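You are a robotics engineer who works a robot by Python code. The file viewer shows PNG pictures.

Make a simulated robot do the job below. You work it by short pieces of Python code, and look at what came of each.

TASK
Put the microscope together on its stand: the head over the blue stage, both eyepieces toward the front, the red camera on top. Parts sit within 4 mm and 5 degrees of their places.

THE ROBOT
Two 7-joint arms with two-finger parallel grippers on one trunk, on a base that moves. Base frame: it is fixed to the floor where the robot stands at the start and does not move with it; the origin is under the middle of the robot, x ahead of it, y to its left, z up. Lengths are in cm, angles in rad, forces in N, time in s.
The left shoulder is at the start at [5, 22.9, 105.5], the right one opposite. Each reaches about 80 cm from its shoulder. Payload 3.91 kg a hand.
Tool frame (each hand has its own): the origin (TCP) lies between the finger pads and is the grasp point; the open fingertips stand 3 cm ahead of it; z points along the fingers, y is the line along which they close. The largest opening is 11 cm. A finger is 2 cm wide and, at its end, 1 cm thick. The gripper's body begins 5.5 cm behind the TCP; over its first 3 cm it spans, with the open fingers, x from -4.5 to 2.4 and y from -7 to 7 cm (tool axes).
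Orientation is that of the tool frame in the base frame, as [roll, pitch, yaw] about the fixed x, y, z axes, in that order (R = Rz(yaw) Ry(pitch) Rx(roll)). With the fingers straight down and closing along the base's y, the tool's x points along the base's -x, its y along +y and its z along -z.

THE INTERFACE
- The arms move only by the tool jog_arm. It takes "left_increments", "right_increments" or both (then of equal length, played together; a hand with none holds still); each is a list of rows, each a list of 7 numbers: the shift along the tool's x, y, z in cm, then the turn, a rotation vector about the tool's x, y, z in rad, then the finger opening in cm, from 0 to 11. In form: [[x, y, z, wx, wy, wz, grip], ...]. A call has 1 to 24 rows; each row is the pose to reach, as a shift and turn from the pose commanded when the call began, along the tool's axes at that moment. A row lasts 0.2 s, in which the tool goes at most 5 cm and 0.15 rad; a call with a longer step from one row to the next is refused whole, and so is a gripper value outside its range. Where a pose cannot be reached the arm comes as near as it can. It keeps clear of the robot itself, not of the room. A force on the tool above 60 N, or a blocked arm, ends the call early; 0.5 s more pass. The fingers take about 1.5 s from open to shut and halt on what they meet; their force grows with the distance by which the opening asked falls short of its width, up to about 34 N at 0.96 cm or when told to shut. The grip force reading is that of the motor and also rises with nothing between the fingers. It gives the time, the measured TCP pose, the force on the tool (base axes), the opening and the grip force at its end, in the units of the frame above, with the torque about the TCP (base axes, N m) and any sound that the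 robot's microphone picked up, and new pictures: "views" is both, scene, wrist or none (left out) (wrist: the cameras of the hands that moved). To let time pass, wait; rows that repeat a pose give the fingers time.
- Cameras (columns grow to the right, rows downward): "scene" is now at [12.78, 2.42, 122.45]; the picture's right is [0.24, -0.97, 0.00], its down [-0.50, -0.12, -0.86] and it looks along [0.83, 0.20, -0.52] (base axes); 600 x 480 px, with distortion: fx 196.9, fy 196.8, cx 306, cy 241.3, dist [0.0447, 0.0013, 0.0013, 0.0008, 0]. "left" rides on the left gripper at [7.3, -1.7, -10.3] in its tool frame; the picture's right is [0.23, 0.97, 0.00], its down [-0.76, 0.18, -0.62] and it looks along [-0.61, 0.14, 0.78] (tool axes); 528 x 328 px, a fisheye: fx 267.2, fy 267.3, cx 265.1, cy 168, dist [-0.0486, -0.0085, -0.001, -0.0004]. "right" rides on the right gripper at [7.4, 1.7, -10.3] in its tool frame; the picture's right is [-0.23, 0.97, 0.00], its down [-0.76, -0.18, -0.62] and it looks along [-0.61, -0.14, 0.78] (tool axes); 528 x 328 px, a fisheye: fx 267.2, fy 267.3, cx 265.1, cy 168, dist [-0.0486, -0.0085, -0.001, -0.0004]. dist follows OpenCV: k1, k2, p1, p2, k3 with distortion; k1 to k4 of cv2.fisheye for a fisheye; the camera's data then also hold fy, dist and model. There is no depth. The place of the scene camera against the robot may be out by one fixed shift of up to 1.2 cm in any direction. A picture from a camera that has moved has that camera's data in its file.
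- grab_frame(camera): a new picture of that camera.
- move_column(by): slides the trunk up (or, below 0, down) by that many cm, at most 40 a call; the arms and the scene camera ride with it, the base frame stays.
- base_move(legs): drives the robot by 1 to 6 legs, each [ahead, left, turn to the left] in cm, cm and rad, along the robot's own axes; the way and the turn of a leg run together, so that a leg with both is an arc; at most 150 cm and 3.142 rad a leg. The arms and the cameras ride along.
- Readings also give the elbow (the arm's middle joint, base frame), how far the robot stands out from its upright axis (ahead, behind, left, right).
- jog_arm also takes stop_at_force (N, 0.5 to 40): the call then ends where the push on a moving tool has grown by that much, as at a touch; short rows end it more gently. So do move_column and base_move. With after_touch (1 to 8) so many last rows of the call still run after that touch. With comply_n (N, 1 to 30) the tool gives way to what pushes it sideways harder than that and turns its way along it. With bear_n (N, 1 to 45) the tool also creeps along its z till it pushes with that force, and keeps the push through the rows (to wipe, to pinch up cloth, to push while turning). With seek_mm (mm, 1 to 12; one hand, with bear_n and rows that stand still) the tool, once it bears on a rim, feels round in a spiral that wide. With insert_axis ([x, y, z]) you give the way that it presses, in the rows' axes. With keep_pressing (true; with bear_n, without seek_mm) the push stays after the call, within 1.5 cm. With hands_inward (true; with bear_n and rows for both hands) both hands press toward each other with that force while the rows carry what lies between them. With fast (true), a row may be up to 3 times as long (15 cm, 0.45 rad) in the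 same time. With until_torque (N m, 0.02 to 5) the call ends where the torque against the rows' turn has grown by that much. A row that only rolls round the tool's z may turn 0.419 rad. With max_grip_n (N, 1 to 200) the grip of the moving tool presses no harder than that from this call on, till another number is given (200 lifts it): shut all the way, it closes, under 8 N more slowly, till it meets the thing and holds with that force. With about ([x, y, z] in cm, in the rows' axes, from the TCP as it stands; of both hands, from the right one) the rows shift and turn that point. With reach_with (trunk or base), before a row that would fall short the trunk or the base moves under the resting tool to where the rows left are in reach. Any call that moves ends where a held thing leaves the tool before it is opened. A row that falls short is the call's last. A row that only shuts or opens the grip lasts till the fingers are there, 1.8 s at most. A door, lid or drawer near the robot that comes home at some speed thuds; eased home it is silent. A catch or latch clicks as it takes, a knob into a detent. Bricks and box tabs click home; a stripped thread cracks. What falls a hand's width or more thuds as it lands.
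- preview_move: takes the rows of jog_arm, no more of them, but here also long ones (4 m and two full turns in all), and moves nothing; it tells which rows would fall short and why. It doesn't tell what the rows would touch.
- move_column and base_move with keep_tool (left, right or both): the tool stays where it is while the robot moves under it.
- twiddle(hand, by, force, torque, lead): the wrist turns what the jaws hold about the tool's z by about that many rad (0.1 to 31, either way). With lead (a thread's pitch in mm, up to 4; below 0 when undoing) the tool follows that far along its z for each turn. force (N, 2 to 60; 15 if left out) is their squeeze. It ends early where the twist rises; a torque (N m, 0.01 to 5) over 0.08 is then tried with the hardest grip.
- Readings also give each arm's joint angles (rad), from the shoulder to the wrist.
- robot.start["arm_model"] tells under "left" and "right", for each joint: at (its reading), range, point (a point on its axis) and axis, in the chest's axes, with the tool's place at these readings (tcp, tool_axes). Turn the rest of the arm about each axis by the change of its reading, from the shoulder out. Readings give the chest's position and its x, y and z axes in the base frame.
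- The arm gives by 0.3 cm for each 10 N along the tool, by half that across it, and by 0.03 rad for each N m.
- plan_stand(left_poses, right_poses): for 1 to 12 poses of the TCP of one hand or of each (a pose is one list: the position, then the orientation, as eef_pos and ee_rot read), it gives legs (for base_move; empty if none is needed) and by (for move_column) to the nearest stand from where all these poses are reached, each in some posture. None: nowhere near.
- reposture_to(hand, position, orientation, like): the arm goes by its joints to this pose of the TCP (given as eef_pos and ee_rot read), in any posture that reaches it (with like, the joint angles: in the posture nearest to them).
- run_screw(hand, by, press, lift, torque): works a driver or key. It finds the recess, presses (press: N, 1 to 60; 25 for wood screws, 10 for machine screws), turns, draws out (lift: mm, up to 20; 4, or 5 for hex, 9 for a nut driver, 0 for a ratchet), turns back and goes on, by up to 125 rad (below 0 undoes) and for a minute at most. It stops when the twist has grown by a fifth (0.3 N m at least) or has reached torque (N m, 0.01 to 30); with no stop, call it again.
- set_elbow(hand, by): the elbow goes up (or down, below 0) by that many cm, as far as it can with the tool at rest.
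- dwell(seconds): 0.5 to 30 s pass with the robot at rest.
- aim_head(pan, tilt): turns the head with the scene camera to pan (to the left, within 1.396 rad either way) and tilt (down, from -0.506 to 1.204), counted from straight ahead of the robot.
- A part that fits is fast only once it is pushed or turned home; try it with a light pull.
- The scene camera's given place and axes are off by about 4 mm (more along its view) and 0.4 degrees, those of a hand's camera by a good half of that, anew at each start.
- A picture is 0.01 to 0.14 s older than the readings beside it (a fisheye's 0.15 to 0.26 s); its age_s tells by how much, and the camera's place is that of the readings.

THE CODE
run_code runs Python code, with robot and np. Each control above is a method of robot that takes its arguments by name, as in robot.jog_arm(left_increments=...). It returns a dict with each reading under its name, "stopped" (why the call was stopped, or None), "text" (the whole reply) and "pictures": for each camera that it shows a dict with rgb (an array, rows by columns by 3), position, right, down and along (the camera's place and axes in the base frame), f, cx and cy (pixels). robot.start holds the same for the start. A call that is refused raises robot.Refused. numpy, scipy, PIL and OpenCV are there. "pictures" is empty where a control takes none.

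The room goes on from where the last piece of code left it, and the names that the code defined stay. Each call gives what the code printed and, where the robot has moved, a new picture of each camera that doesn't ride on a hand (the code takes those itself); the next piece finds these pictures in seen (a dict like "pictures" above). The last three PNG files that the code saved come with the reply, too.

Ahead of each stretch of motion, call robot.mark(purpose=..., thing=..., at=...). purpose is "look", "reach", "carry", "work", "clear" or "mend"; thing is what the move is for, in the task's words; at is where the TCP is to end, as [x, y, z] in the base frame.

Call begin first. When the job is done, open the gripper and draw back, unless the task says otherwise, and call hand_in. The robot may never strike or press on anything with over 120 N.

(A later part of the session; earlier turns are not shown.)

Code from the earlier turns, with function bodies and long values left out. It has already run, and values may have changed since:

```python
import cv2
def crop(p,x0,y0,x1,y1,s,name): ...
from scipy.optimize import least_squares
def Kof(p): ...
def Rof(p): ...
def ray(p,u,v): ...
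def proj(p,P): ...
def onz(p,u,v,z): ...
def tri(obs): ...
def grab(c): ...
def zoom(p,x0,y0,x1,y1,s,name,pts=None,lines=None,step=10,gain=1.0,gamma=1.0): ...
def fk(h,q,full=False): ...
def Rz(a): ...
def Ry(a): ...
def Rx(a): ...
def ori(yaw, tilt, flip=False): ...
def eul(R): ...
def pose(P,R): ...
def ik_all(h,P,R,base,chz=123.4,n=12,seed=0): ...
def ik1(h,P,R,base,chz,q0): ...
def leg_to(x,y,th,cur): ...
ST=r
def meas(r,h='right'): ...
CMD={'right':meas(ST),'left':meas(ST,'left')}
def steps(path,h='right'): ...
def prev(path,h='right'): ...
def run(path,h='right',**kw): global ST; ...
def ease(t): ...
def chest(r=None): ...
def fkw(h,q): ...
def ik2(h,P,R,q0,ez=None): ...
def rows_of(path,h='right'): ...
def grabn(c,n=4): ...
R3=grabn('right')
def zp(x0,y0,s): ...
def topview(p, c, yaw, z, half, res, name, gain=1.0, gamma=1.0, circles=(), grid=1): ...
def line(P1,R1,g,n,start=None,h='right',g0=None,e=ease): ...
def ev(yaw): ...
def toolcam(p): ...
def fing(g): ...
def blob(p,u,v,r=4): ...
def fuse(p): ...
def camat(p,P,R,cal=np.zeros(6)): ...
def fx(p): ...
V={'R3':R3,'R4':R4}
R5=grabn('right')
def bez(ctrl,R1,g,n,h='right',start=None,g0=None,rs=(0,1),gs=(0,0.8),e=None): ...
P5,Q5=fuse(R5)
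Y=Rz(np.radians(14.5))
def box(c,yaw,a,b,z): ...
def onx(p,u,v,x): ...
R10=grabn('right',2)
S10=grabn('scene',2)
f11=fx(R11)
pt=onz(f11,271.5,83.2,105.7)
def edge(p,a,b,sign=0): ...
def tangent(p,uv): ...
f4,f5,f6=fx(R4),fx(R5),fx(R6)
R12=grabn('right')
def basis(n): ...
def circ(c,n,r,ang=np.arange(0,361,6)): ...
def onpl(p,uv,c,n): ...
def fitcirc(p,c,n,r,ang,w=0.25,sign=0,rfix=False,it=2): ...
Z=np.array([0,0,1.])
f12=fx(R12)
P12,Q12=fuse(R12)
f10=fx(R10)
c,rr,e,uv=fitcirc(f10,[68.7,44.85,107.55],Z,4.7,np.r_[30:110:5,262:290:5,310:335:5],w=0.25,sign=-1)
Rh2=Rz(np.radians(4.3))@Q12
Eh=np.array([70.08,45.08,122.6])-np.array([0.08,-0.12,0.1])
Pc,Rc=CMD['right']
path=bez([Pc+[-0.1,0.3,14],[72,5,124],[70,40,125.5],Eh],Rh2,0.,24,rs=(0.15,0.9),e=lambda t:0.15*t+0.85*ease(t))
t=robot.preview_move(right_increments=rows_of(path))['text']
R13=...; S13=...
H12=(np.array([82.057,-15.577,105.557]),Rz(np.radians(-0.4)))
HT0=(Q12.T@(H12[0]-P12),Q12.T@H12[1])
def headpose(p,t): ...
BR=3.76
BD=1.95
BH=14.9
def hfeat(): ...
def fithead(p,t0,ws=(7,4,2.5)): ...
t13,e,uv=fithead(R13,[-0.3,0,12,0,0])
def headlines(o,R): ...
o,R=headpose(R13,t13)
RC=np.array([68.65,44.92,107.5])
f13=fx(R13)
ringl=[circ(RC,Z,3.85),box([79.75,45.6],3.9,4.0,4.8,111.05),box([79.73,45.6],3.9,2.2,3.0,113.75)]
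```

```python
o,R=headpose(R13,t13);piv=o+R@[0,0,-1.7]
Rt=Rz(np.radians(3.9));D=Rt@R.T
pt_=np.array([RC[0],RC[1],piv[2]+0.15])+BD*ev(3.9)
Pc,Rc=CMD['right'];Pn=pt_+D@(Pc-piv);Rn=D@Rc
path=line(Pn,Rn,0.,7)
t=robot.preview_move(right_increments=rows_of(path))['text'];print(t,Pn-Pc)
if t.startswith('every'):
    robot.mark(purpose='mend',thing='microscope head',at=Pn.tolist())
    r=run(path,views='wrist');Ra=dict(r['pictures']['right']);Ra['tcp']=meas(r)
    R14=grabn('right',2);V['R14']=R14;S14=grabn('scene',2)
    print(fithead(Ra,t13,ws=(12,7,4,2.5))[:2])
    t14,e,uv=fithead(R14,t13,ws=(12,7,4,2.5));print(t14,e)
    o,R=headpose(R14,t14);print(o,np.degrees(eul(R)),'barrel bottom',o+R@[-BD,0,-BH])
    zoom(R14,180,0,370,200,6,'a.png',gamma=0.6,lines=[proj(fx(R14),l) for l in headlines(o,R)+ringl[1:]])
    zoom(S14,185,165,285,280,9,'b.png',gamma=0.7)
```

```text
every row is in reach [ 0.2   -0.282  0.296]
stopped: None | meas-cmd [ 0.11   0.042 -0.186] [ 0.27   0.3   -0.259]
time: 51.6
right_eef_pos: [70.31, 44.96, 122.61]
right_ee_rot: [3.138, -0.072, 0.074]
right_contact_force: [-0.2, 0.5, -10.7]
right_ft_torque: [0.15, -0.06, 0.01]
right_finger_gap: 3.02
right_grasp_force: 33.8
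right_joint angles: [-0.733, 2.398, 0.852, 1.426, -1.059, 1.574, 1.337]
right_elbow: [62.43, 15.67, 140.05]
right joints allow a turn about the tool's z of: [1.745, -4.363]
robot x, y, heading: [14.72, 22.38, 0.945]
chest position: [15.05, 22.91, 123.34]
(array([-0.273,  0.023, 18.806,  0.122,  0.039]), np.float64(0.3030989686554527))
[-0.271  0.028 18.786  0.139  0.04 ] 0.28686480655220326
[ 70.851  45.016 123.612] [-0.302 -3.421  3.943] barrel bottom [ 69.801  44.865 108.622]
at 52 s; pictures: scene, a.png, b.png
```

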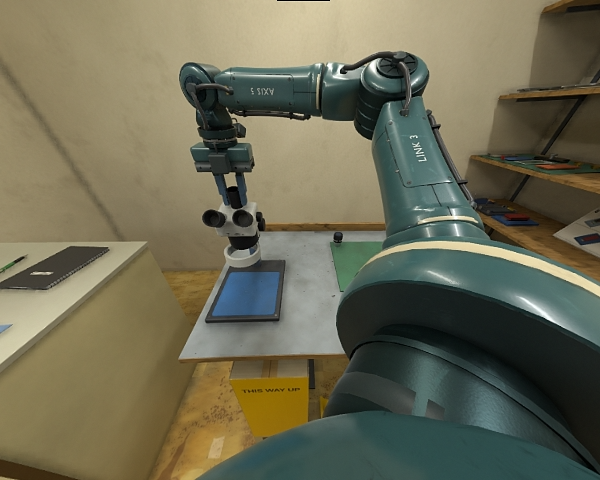

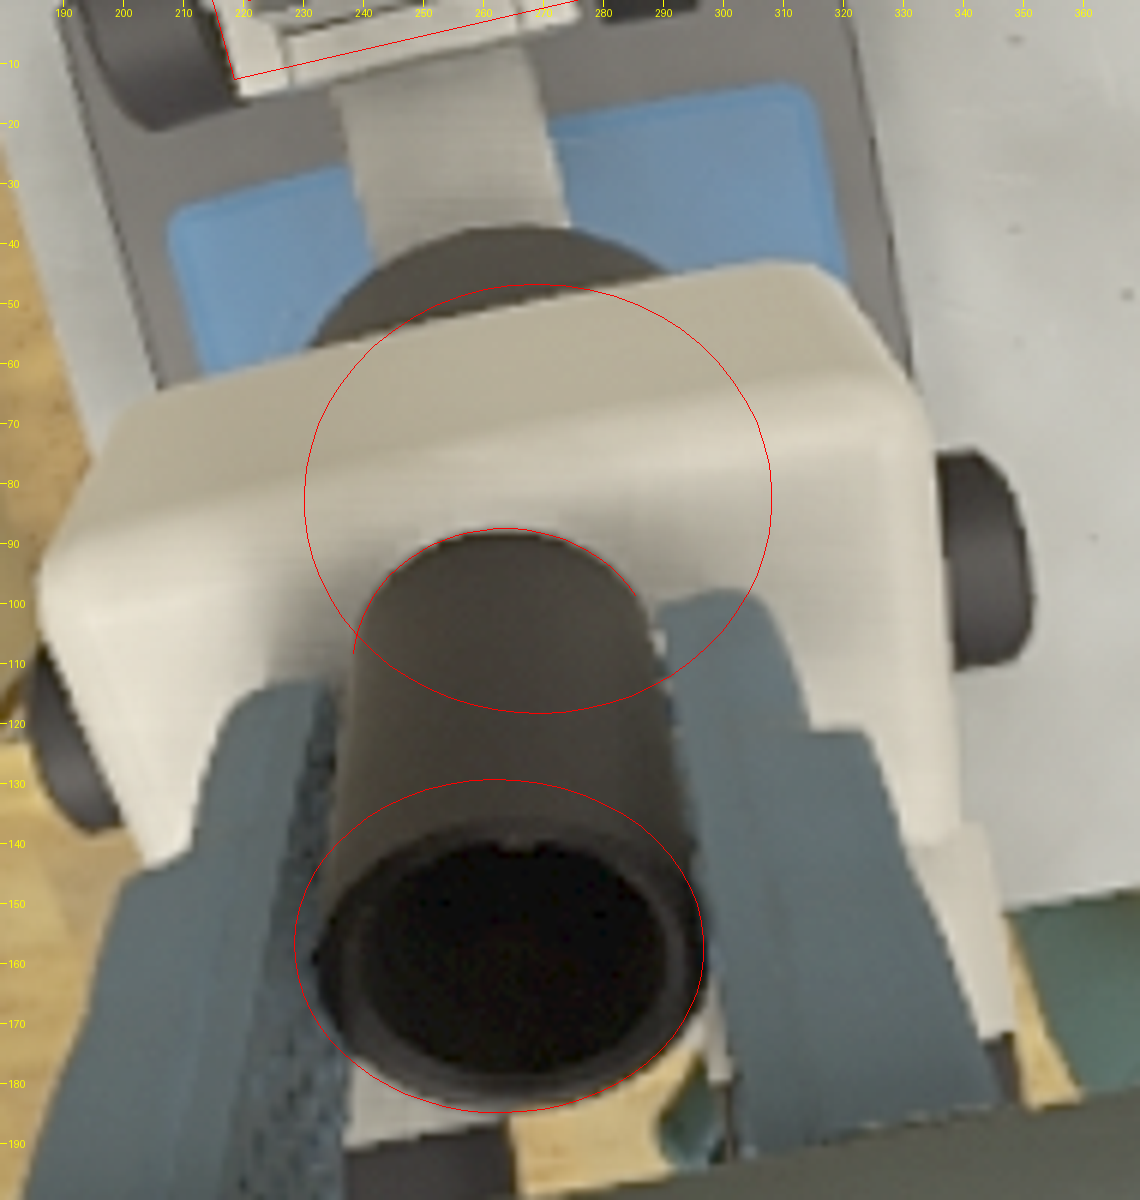

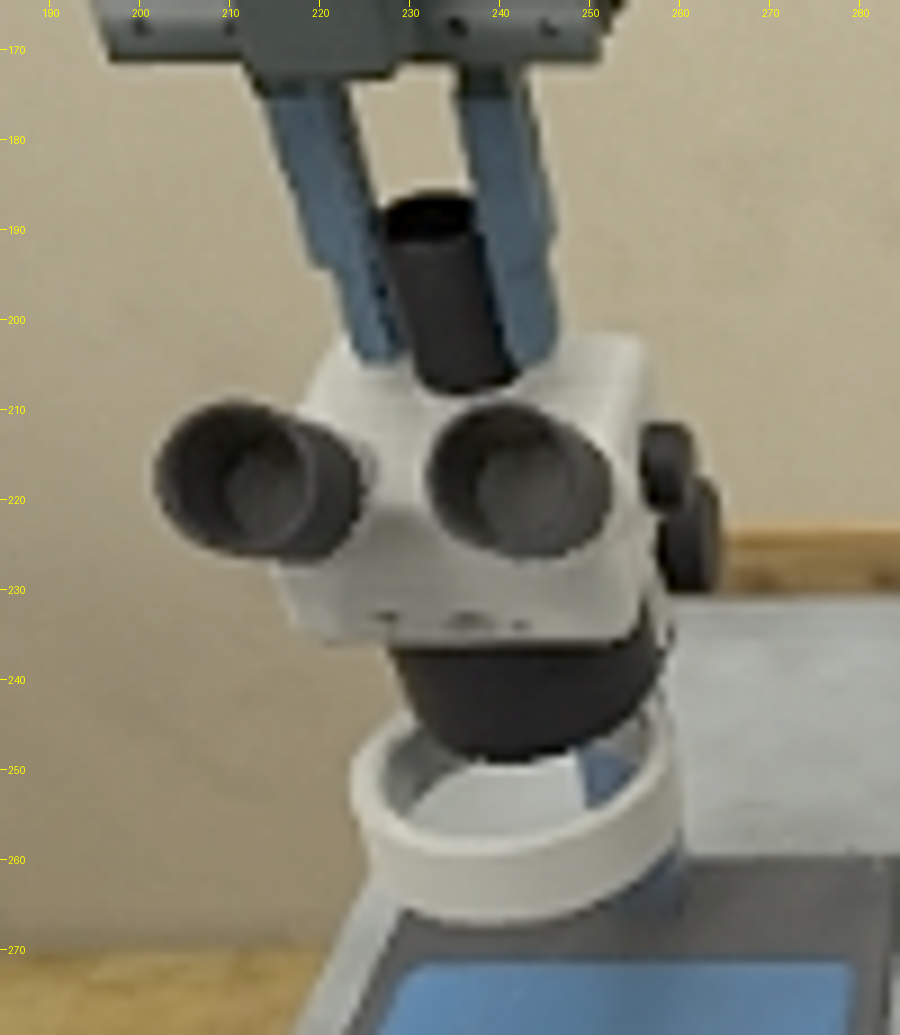

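```python
def fithead(p,t0,ws=(7,4,2.5),BHs=14.6):
    f=fx(p);t=np.array(t0,float);F=[]
    for c,r,ang,sg in [([0,0,-0.05],1.5,np.r_[140:236:6],1),([0,0,-4.86],1.5,np.r_[-55:60:6],1),([-BD,0,-BHs],BR,np.r_[-27:28:3],1)]:
        F.append((circ(c,Z,r,ang),circ(c,Z,r+0.1,ang),sg))
    a=np.array([[x,-4.6,-5.55] for x in np.r_[0.4:1.5:0.15]]);F.append((a,a+[0,-.1,0],0))
    a=np.array([[x,4.58,-5.45] for x in np.r_[0.4:1.5:0.15]]);F.append((a,a+[0,.1,0],0))
    for w in ws:
        o,R=headpose(p,t);E=[]
        for A,Bq,sg in F:
            a=proj(f,A@R.T+o);n=proj(f,Bq@R.T+o)-a;n/=np.linalg.norm(n,axis=1)[:,None]
            E.append((A,np.array([edge(p,u-w*m,u+w*m,sg) for u,m in zip(a,n)]),n))
        def res(t):
            o,R=headpose(p,t);return np.concatenate([((proj(f,A@R.T+o)-e)*n).sum(1) for A,e,n in E]+[[t[3]*.5,t[4]*3]])
        s=least_squares(res,t,loss='cauchy',f_scale=0.5);t=s.x
    return t,np.median(np.abs(s.fun)),np.vstack([e for A,e,n in E])
t13,e,uv=fithead(R13,[-0.45,-0.1,15,0,0]);print(t13,e)
t14,e,uv=fithead(R14,[-0.7,-0.3,25,0,0]);print(t14,e)
o,R=headpose(R14,t14);print(o,np.degrees(eul(R)),'barrel bottom',o+R@[-BD,0,-BH])
f14=fx(R14);c=zp(180,0,6);Yp=Rz(np.radians(3.9))
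for n,f,u,z in [('FL14',f14,(239,99),111.0),('FR14',f14,(580,20),111.0),('neckL',f14,(375,258),107.45),('neckR',f14,(570,224),107.45),('FL13',f13,(331,256),111.0),('FR13',f13,(652,187),111.0)]:
    print(n,Yp.T@(onz(f,*c(*u),z)-RC))
print('barrel centre rel ring',Yp.T@(o+R@[-BD,0,-BH]-RC),'rear edge',Yp.T@(o+R@[-BD+BR,0,-14.6]-RC))
zoom(R14,180,0,370,200,6,'a.png',gamma=0.6,pts=uv,lines=[proj(fx(R14),l) for l in headlines(o,R)+ringl[1:]])
Sx=dict(S14);Sx['position']=S14['position']+np.array([-0.35,-0.1,-0.35])
zoom(S14,185,165,285,280,9,'b.png',gamma=0.7,lines=[proj(Sx,l) for l in headlines(o,R)+[circ(RC,Z,4.7)]])
zoom(R5,455,200,528,260,14,'c.png',gamma=0.5,lines=[proj(f5,circ([80.25,-15.8,z],Z,3.76)) for z in(90.6,95.5)])
print(cv2.phaseCorrelate(S13['rgb'][266:330,200:290].mean(2),S14['rgb'][266:330,200:290].mean(2)),cv2.phaseCorrelate(S13['rgb'][200:380,0:190].mean(2),S14['rgb'][200:380,0:190].mean(2)))
```

```text
[-0.45  -0.266 15.513  0.385 -0.025] 0.1979670208037494
[-0.688 -0.174 24.895  0.228 -0.057] 0.1861552676236493
[ 70.396  44.985 123.527] [-0.206 -9.53   3.893] barrel bottom [ 70.943  44.968 108.51 ]
FL14 [8.826 2.342 3.5  ]
FR14 [ 8.813 -2.408  3.5  ]
neckL [ 5.657  1.538 -0.05 ]
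neckR [ 5.511 -1.618 -0.05 ]
FL13 [9.183 2.365 3.5  ]
FR13 [ 9.174 -2.451  3.5  ]
barrel centre rel ring [ 2.291 -0.108  1.01 ] rear edge [ 5.949 -0.108  1.929]
((0.021672006302026148, -0.025694795690412775), 0.9746710546437864) ((-0.030110038742279244, -0.07076735933826228), 0.9809159505519637)
at 52 s; pictures: a.png, b.png, c.png
```

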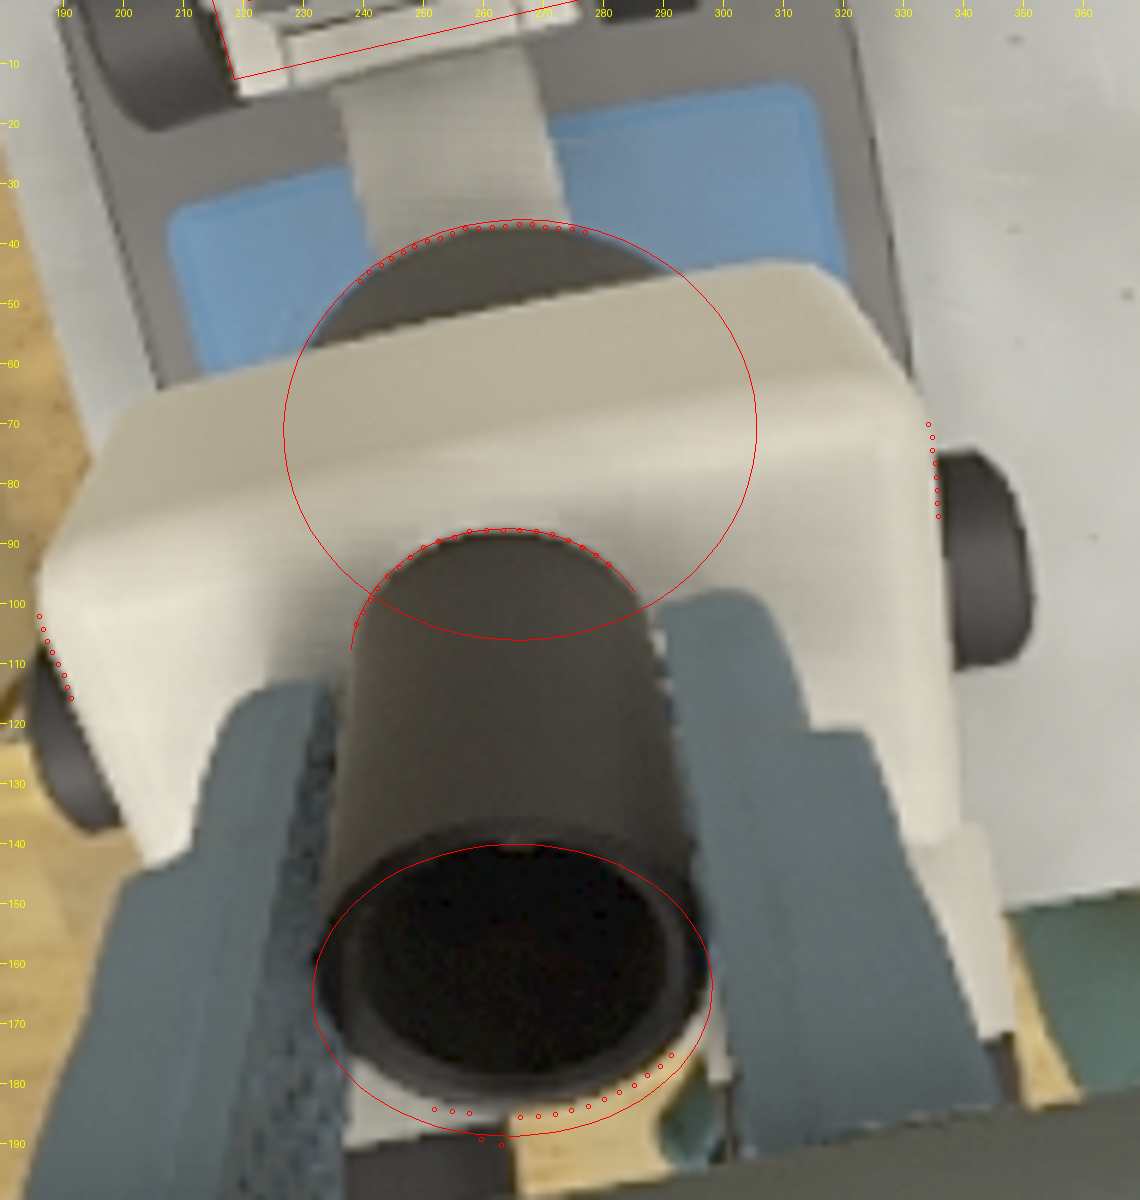

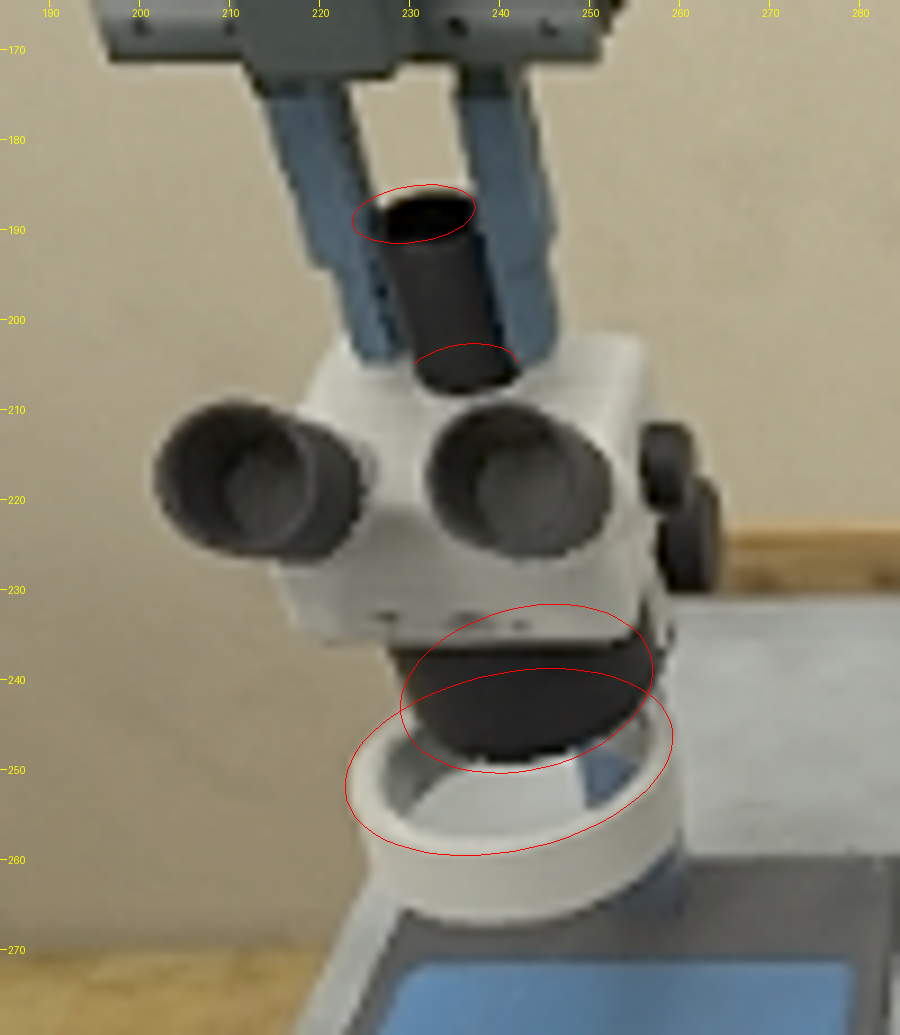

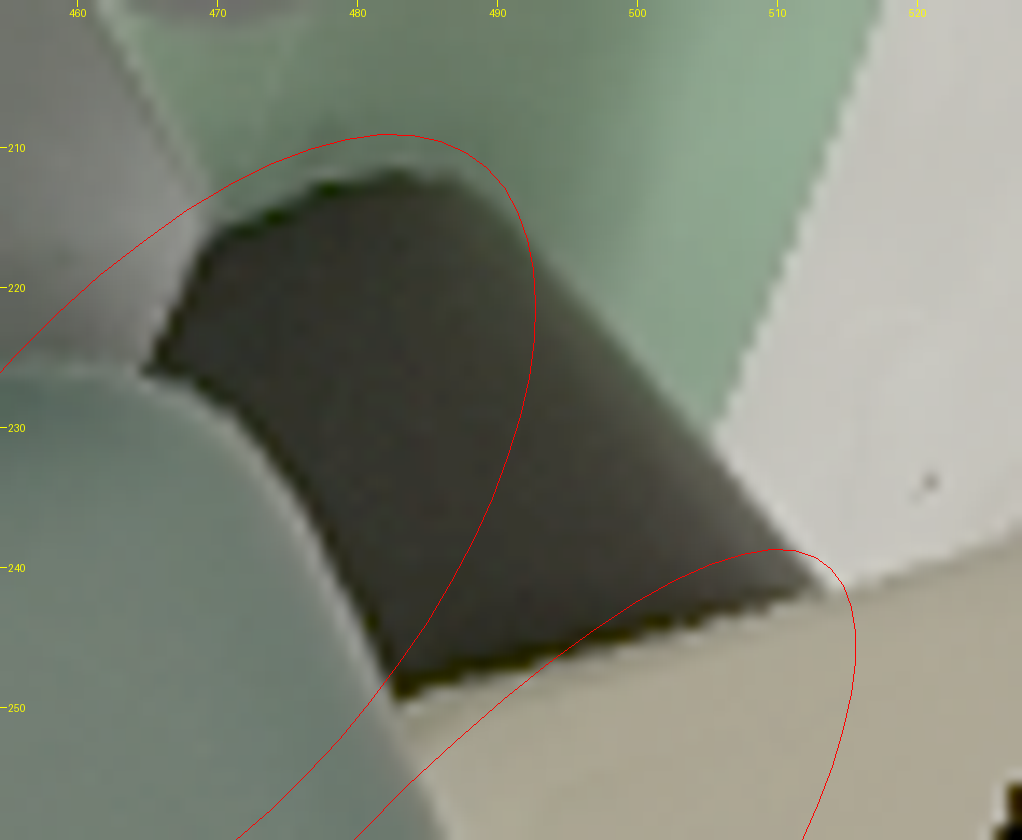

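```python
Pc,Rc=CMD['right'];PB=Pc.copy();al=ev(3.9);lat=ev(93.9)
path=[]
for i in range(1,9):
    s=ease(i/8);path.append((PB-2.5*s*al+0.07*s*lat-[0,0,0.45*(i/8)**2],Rc,0.))
for z in np.linspace(0.45,2.3,9)[1:]: path.append((PB-2.5*al+0.07*lat-[0,0,z],Rc,0.))
robot.mark(purpose='carry',thing='microscope head',at=(PB-0.4*al-[0,0,6]).tolist())
r=run(path,stop_at_force=4)
def chk(t0):
    p=grabn('right',2);S=grabn('scene',2)
    t,e,uv=fithead(p,t0);print(t,e)
    o,R=headpose(p,t);print(o,np.degrees(eul(R)),'barrel centre rel ring',Yp.T@(o+R@[-BD,0,-BH]-RC),'rear edge',Yp.T@(o+R@[-BD+BR,0,-14.6]-RC))
    zoom(p,180,0,370,200,6,'a.png',gamma=0.6,pts=uv,lines=[proj(fx(p),l) for l in [circ(RC,Z,4.7,np.r_[-50:51:5])]+ringl[1:]])
    zoom(S,185,165,285,280,9,'b.png',gamma=0.7);return p,S,t
R15,S15,t15=chk(t14)
```

```text
stopped: stopped in row 14 (right hand): the force on the tool changed by as much as was asked; the commanded pose now lies on the row's line, as far along as the tool got | meas-cmd [-0.041  0.123  1.114] [ 0.078  0.572 -0.272]
time: 54.9
right_eef_pos: [67.66, 44.94, 121.61]
right_ee_rot: [3.135, -0.067, 0.074]
right_contact_force: [-1.8, 1.0, -9.7]
right_ft_torque: [0.17, 0.02, -0.01]
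right_finger_gap: 3.01
right_grasp_force: 34.6
right_joint angles: [-0.712, 2.395, 0.84, 1.531, -1.049, 1.534, 1.417]
right_elbow: [62.64, 15.27, 140.38]
right joints allow a turn about the tool's z of: [1.571, -4.538]
robot x, y, heading: [14.72, 22.38, 0.945]
chest position: [15.02, 22.92, 123.34]
stopped in row 14 (right hand): the force on the tool changed by as much as was asked; the commanded pose now lies on the row's line, as far along as the tool got
[-0.235  0.11  21.608  0.108  0.006] 0.33611069432091534
[ 68.354  44.981 122.645] [-0.517 -5.997  3.942] barrel centre rel ring [-0.674 -0.054  0.124] rear edge [ 3.034 -0.049  0.815]
at 55 s; pictures: scene, a.png, b.png
```

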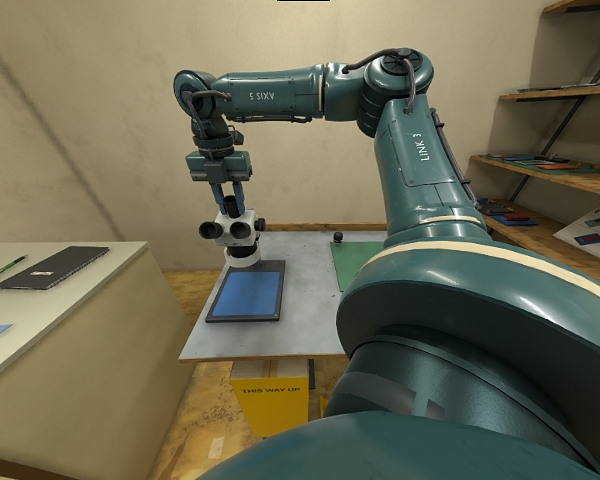

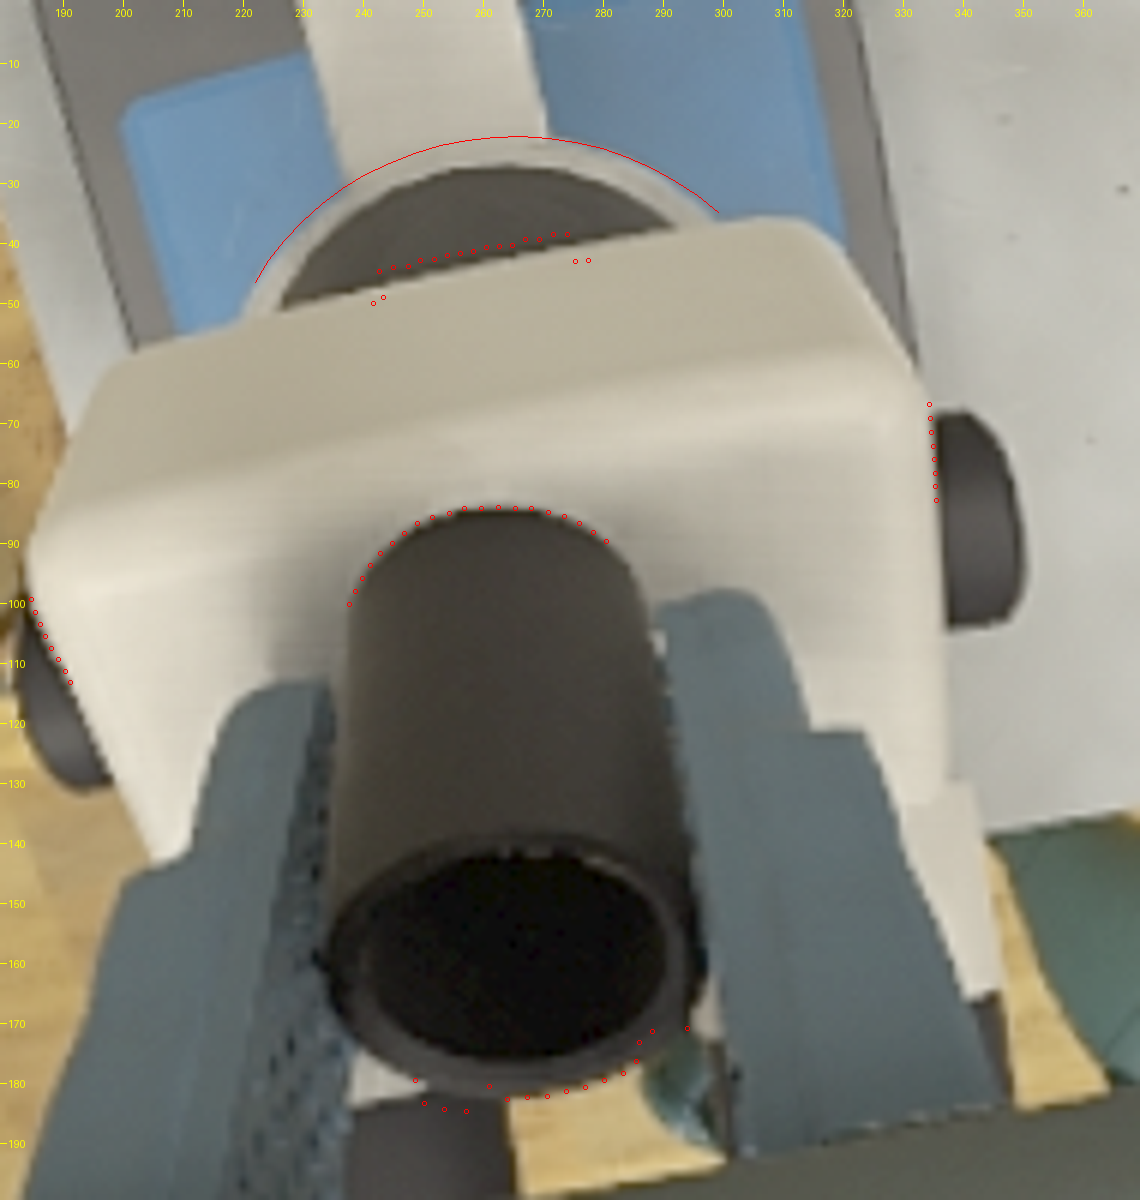

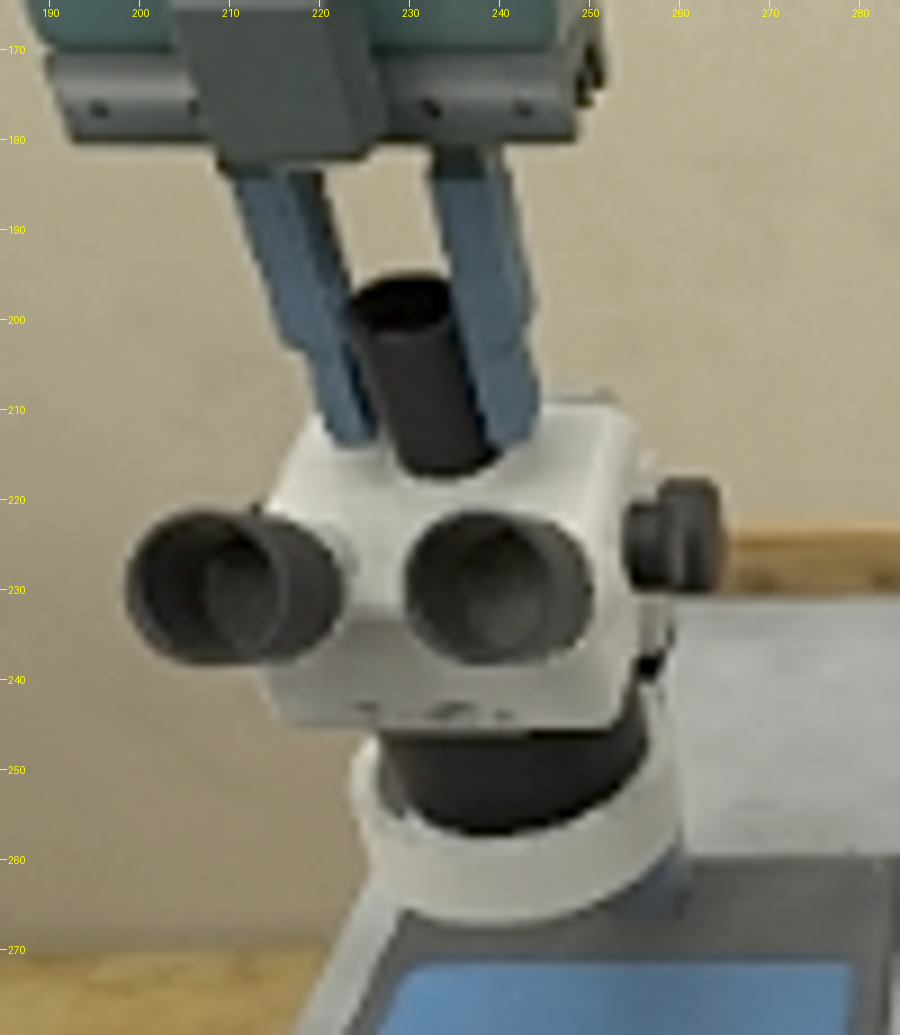

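```python
t15,e,uv=fithead(R15,[-0.8,-0.2,29,0,0]);print(t15,e)
o,R=headpose(R15,t15);f15=fx(R15)
print(o,np.degrees(eul(R)),'barrel centre rel ring',Yp.T@(o+R@[-BD,0,-BH]-RC),'rear edge',Yp.T@(o+R@[-BD+BR,0,-14.6]-RC),'pivot',Yp.T@(o+R@[0,0,-1.7]-RC),'tcp',Yp.T@(fuse(R15)[0]-RC),'cam',Yp.T@(f15['position']-RC))
cr,rr,e,uv2=fitcirc(f15,RC-0.25*al-[0,0,0.1],Z,4.72,np.r_[-50:-22:3,24:52:3],w=0.25,rfix=True);print('ring',Yp.T@(cr-RC),e)
zoom(R15,180,0,370,200,6,'a.png',gamma=0.6,pts=np.vstack([uv,uv2]),lines=[proj(f15,l) for l in headlines(o,R)])
Sx=dict(S15);Sx['position']=S15['position']+np.array([-0.35,-0.1,-0.35])
zoom(S15,210,230,270,275,18,'b.png',gamma=0.6,step=5)
zoom(S10,210,230,270,275,18,'c.png',gamma=0.6,step=5)
```

```text
[-0.759 -0.271 29.389  0.145 -0.02 ] 0.2010058824499061
[ 67.749  44.937 122.419] [ -0.489 -13.777   4.003] barrel centre rel ring [ 0.757 -0.046 -0.016] rear edge [ 4.337 -0.037  1.171] pivot [-0.493  0.065 13.268] tcp [-0.891  0.115 14.097] cam [ 5.787 -1.511 24.903]
ring [-0.097  0.022 -0.1  ] 0.03284181495679572
at 55 s; pictures: a.png, b.png, c.png
```

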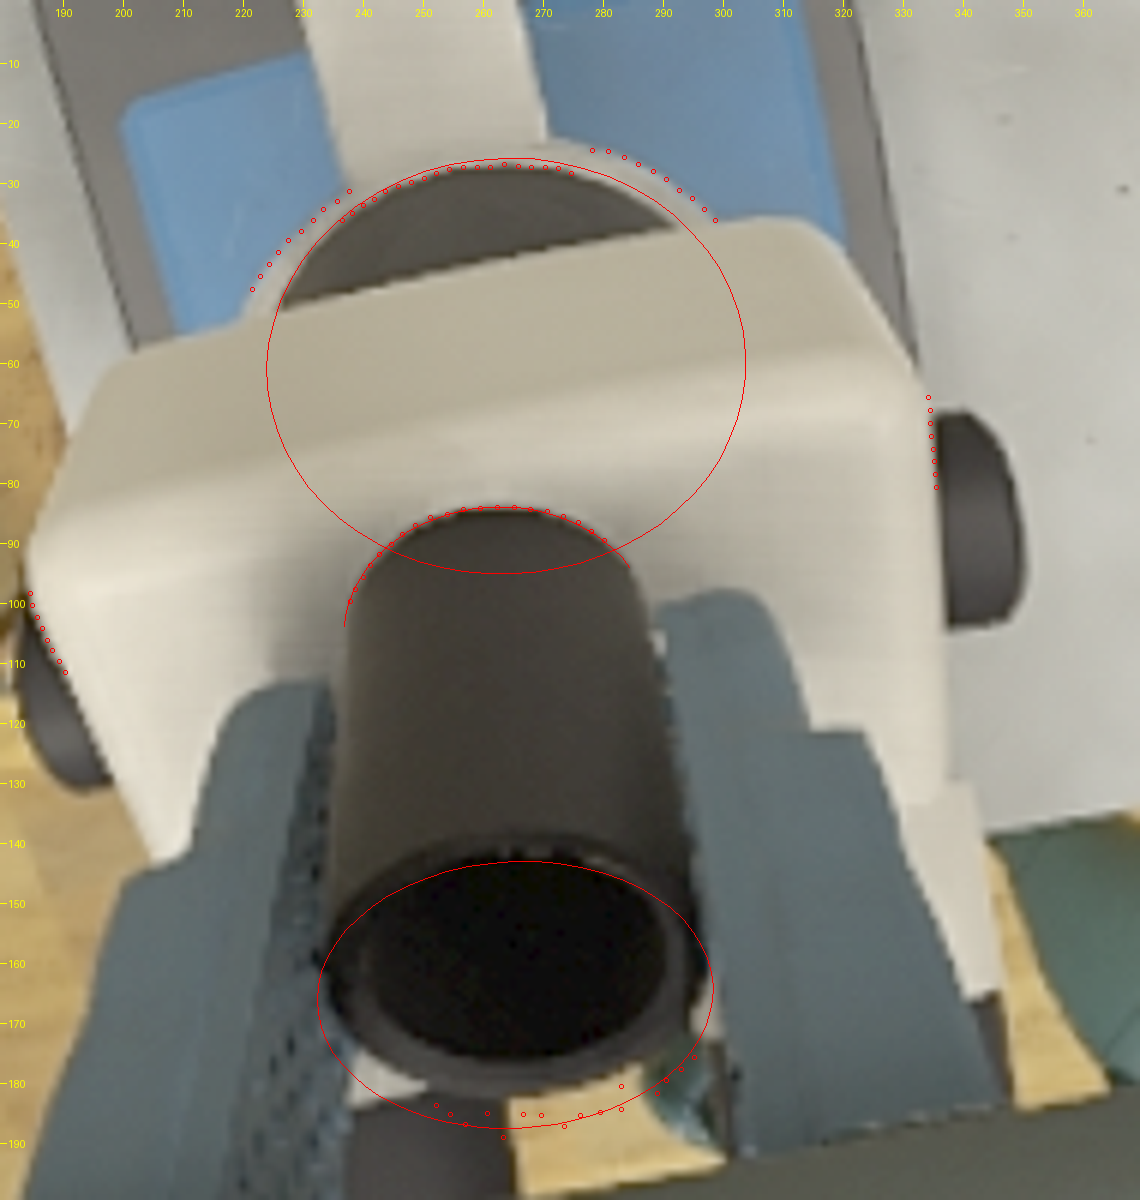

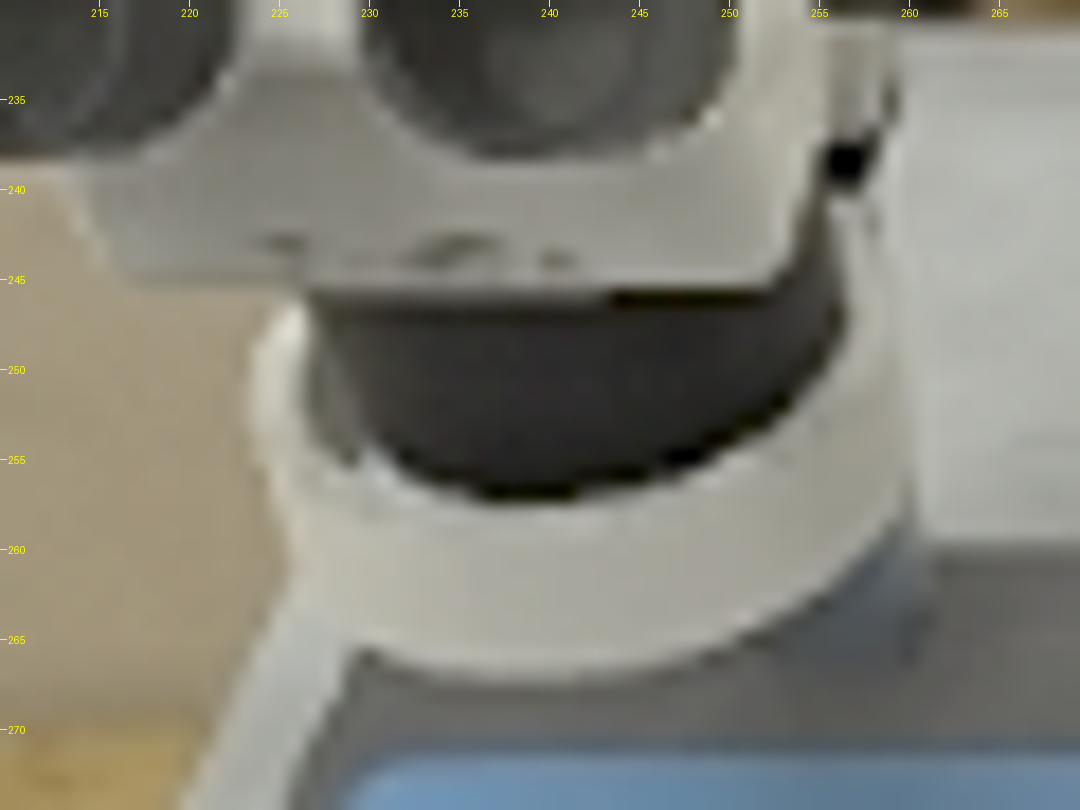

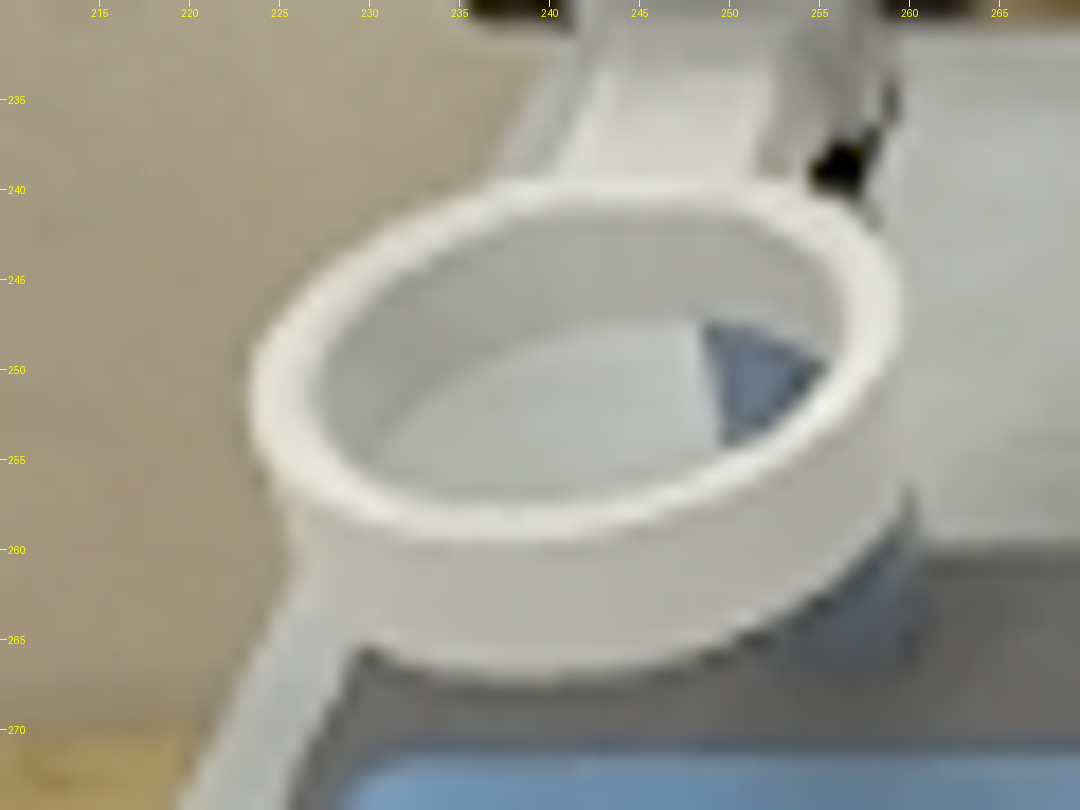

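```python
def resync(P_on_line,dirn,R,h='right'):
    Pm=meas(ST,h)[0];d=np.array(dirn,float);d/=np.linalg.norm(d);CMD[h]=(np.array(P_on_line)+d*((Pm-P_on_line)@d),R)
resync(path[-1][0],Z,Rc);PB=CMD['right'][0].copy()
xz=[(-0.15,0.0),(-0.4,0.08),(-0.62,0.22),(-0.78,0.42),(-0.85,0.62),(-0.85,0.82),(-0.78,1.0),(-0.6,1.1),(-0.35,1.16),(-0.05,1.22),(0.3,1.28),(0.65,1.36),(1.0,1.45),(1.35,1.55),(1.65,1.68),(1.9,1.82),(2.1,2.0),(2.2,2.2)]
path=[(PB+x*al-[0,0,z],Rc,0.) for x,z in xz]
r=run(path,stop_at_force=8)
R16,S16,t16=chk([-0.45,-0.2,17,0,0])
```

```text
stopped: None | meas-cmd [ 0.044  0.213 -0.09 ] [-0.042  0.621 -0.109]
time: 58.9
right_eef_pos: [69.94, 45.18, 119.32]
right_ee_rot: [3.133, -0.066, 0.077]
right_contact_force: [-2.6, 0.0, -10.2]
right_ft_torque: [0.0, 0.03, 0.0]
right_finger_gap: 3.01
right_grasp_force: 33.9
right_joint angles: [-0.757, 2.388, 0.806, 1.491, -1.07, 1.489, 1.367]
right_elbow: [62.74, 15.83, 139.52]
right joints allow a turn about the tool's z of: [1.745, -4.363]
robot x, y, heading: [14.72, 22.39, 0.945]
chest position: [15.03, 22.92, 123.34]
[-0.278 -0.494 15.858  0.338 -0.049] 0.23470289332355135
[ 70.32   45.12  119.743] [-0.369 -0.173  3.888] barrel centre rel ring [-0.225 -0.01  -2.663] rear edge [ 3.534 -0.009 -2.351]
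at 59 s; pictures: scene, a.png, b.png
```

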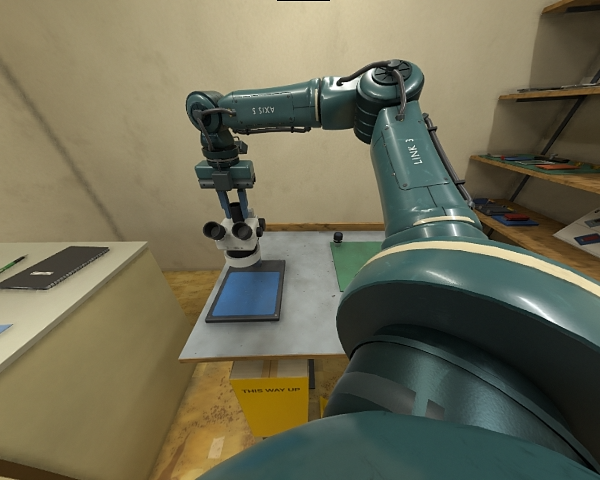

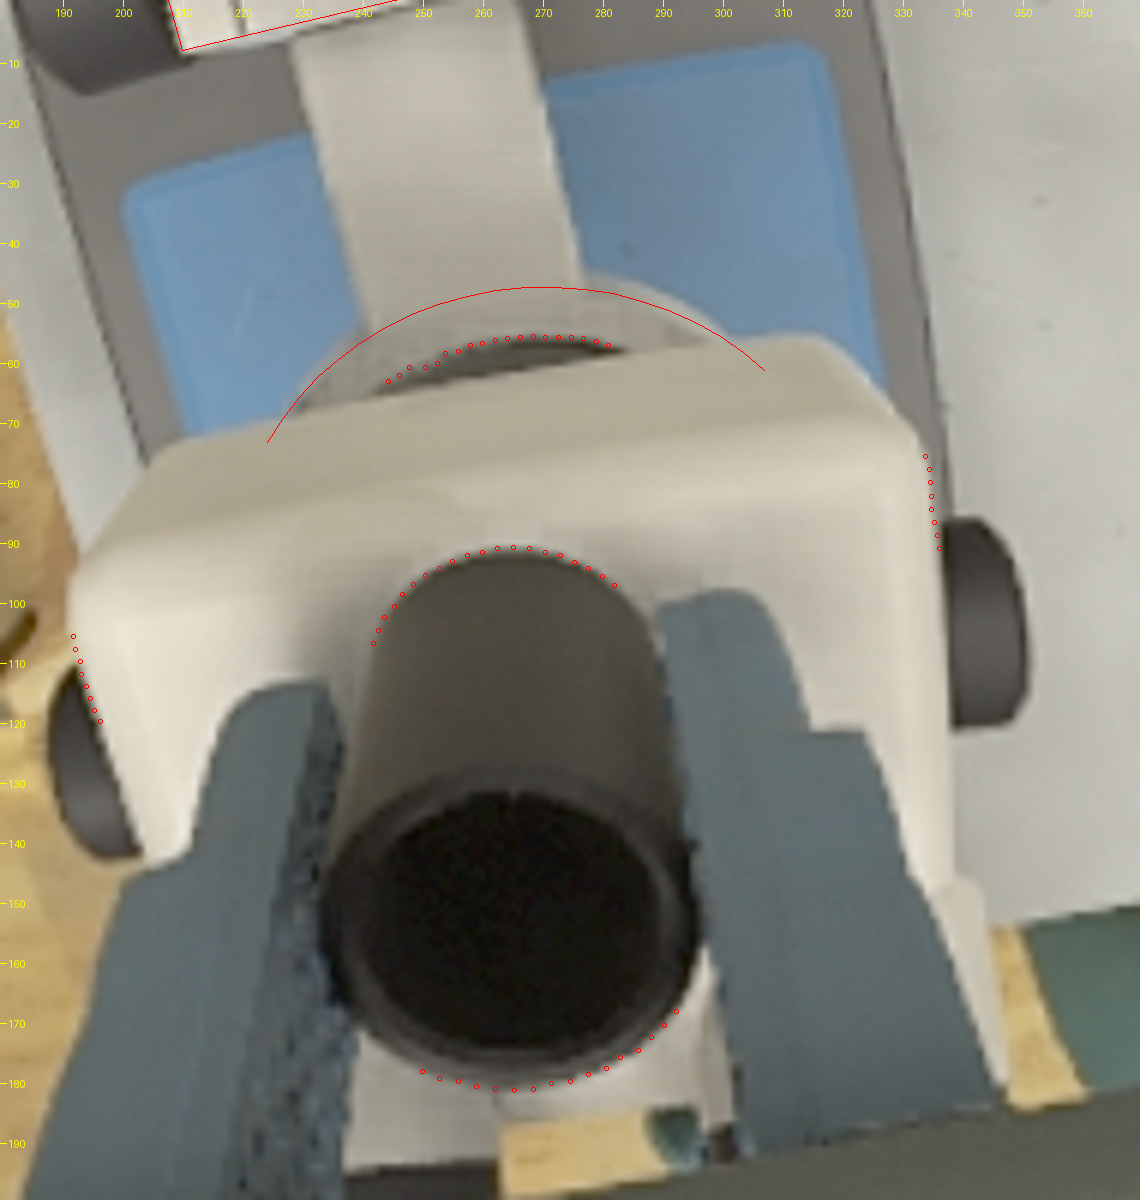

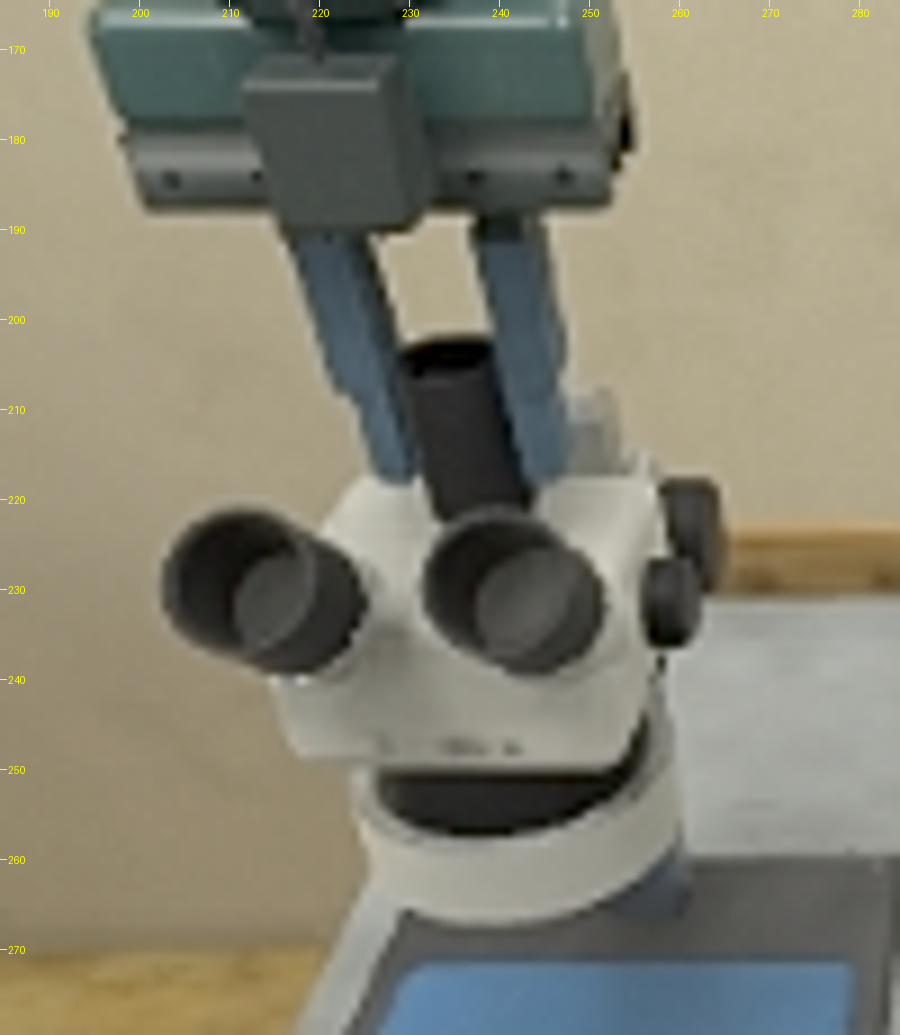

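```python
PB=CMD['right'][0].copy()
zs=[0.2,0.5,0.85,1.2,1.55,1.85,2.1]+list(2.1+0.15*np.arange(1,13))
path=[(PB+0.12*min(1,z/1.2)*al-[0,0,z],Rc,0.) for z in zs]
robot.mark(purpose='work',thing='microscope head',at=(PB-[0,0,2.6]).tolist())
r=run(path,stop_at_force=18)
if r['stopped']: resync(path[-1][0],Z,Rc)
R17=grabn('right');S17=grabn('scene');V['R17']=R17
zoom(S17,185,175,285,290,9,'b.png',gamma=0.7)
topview(fx(R17),RC+4*al,3.9,107.5,9,55,'a.png',gamma=0.7)
```

```text
stopped: stopped in row 16 (right hand): the force on the tool changed by as much as was asked; the commanded pose now lies on the row's line, as far along as the tool got | meas-cmd [0.074 0.165 1.52 ] [-0.067  0.216 -0.227]
time: 62.5
right_eef_pos: [70.09, 45.14, 117.03]
right_ee_rot: [3.132, -0.073, 0.075]
right_contact_force: [-0.6, -1.9, -5.6]
right_ft_torque: [0.05, 0.04, 0.05]
right_finger_gap: 2.97
right_grasp_force: 34.4
right_joint angles: [-0.78, 2.384, 0.777, 1.518, -1.086, 1.433, 1.375]
right_elbow: [63.22, 15.67, 139.11]
right joints allow a turn about the tool's z of: [1.745, -4.363]
robot x, y, heading: [14.71, 22.38, 0.945]
chest position: [14.99, 22.71, 123.36]
stopped in row 16 (right hand): the force on the tool changed by as much as was asked; the commanded pose now lies on the row's line, as far along as the tool got
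at 62 s; pictures: scene, b.png, a.png
```

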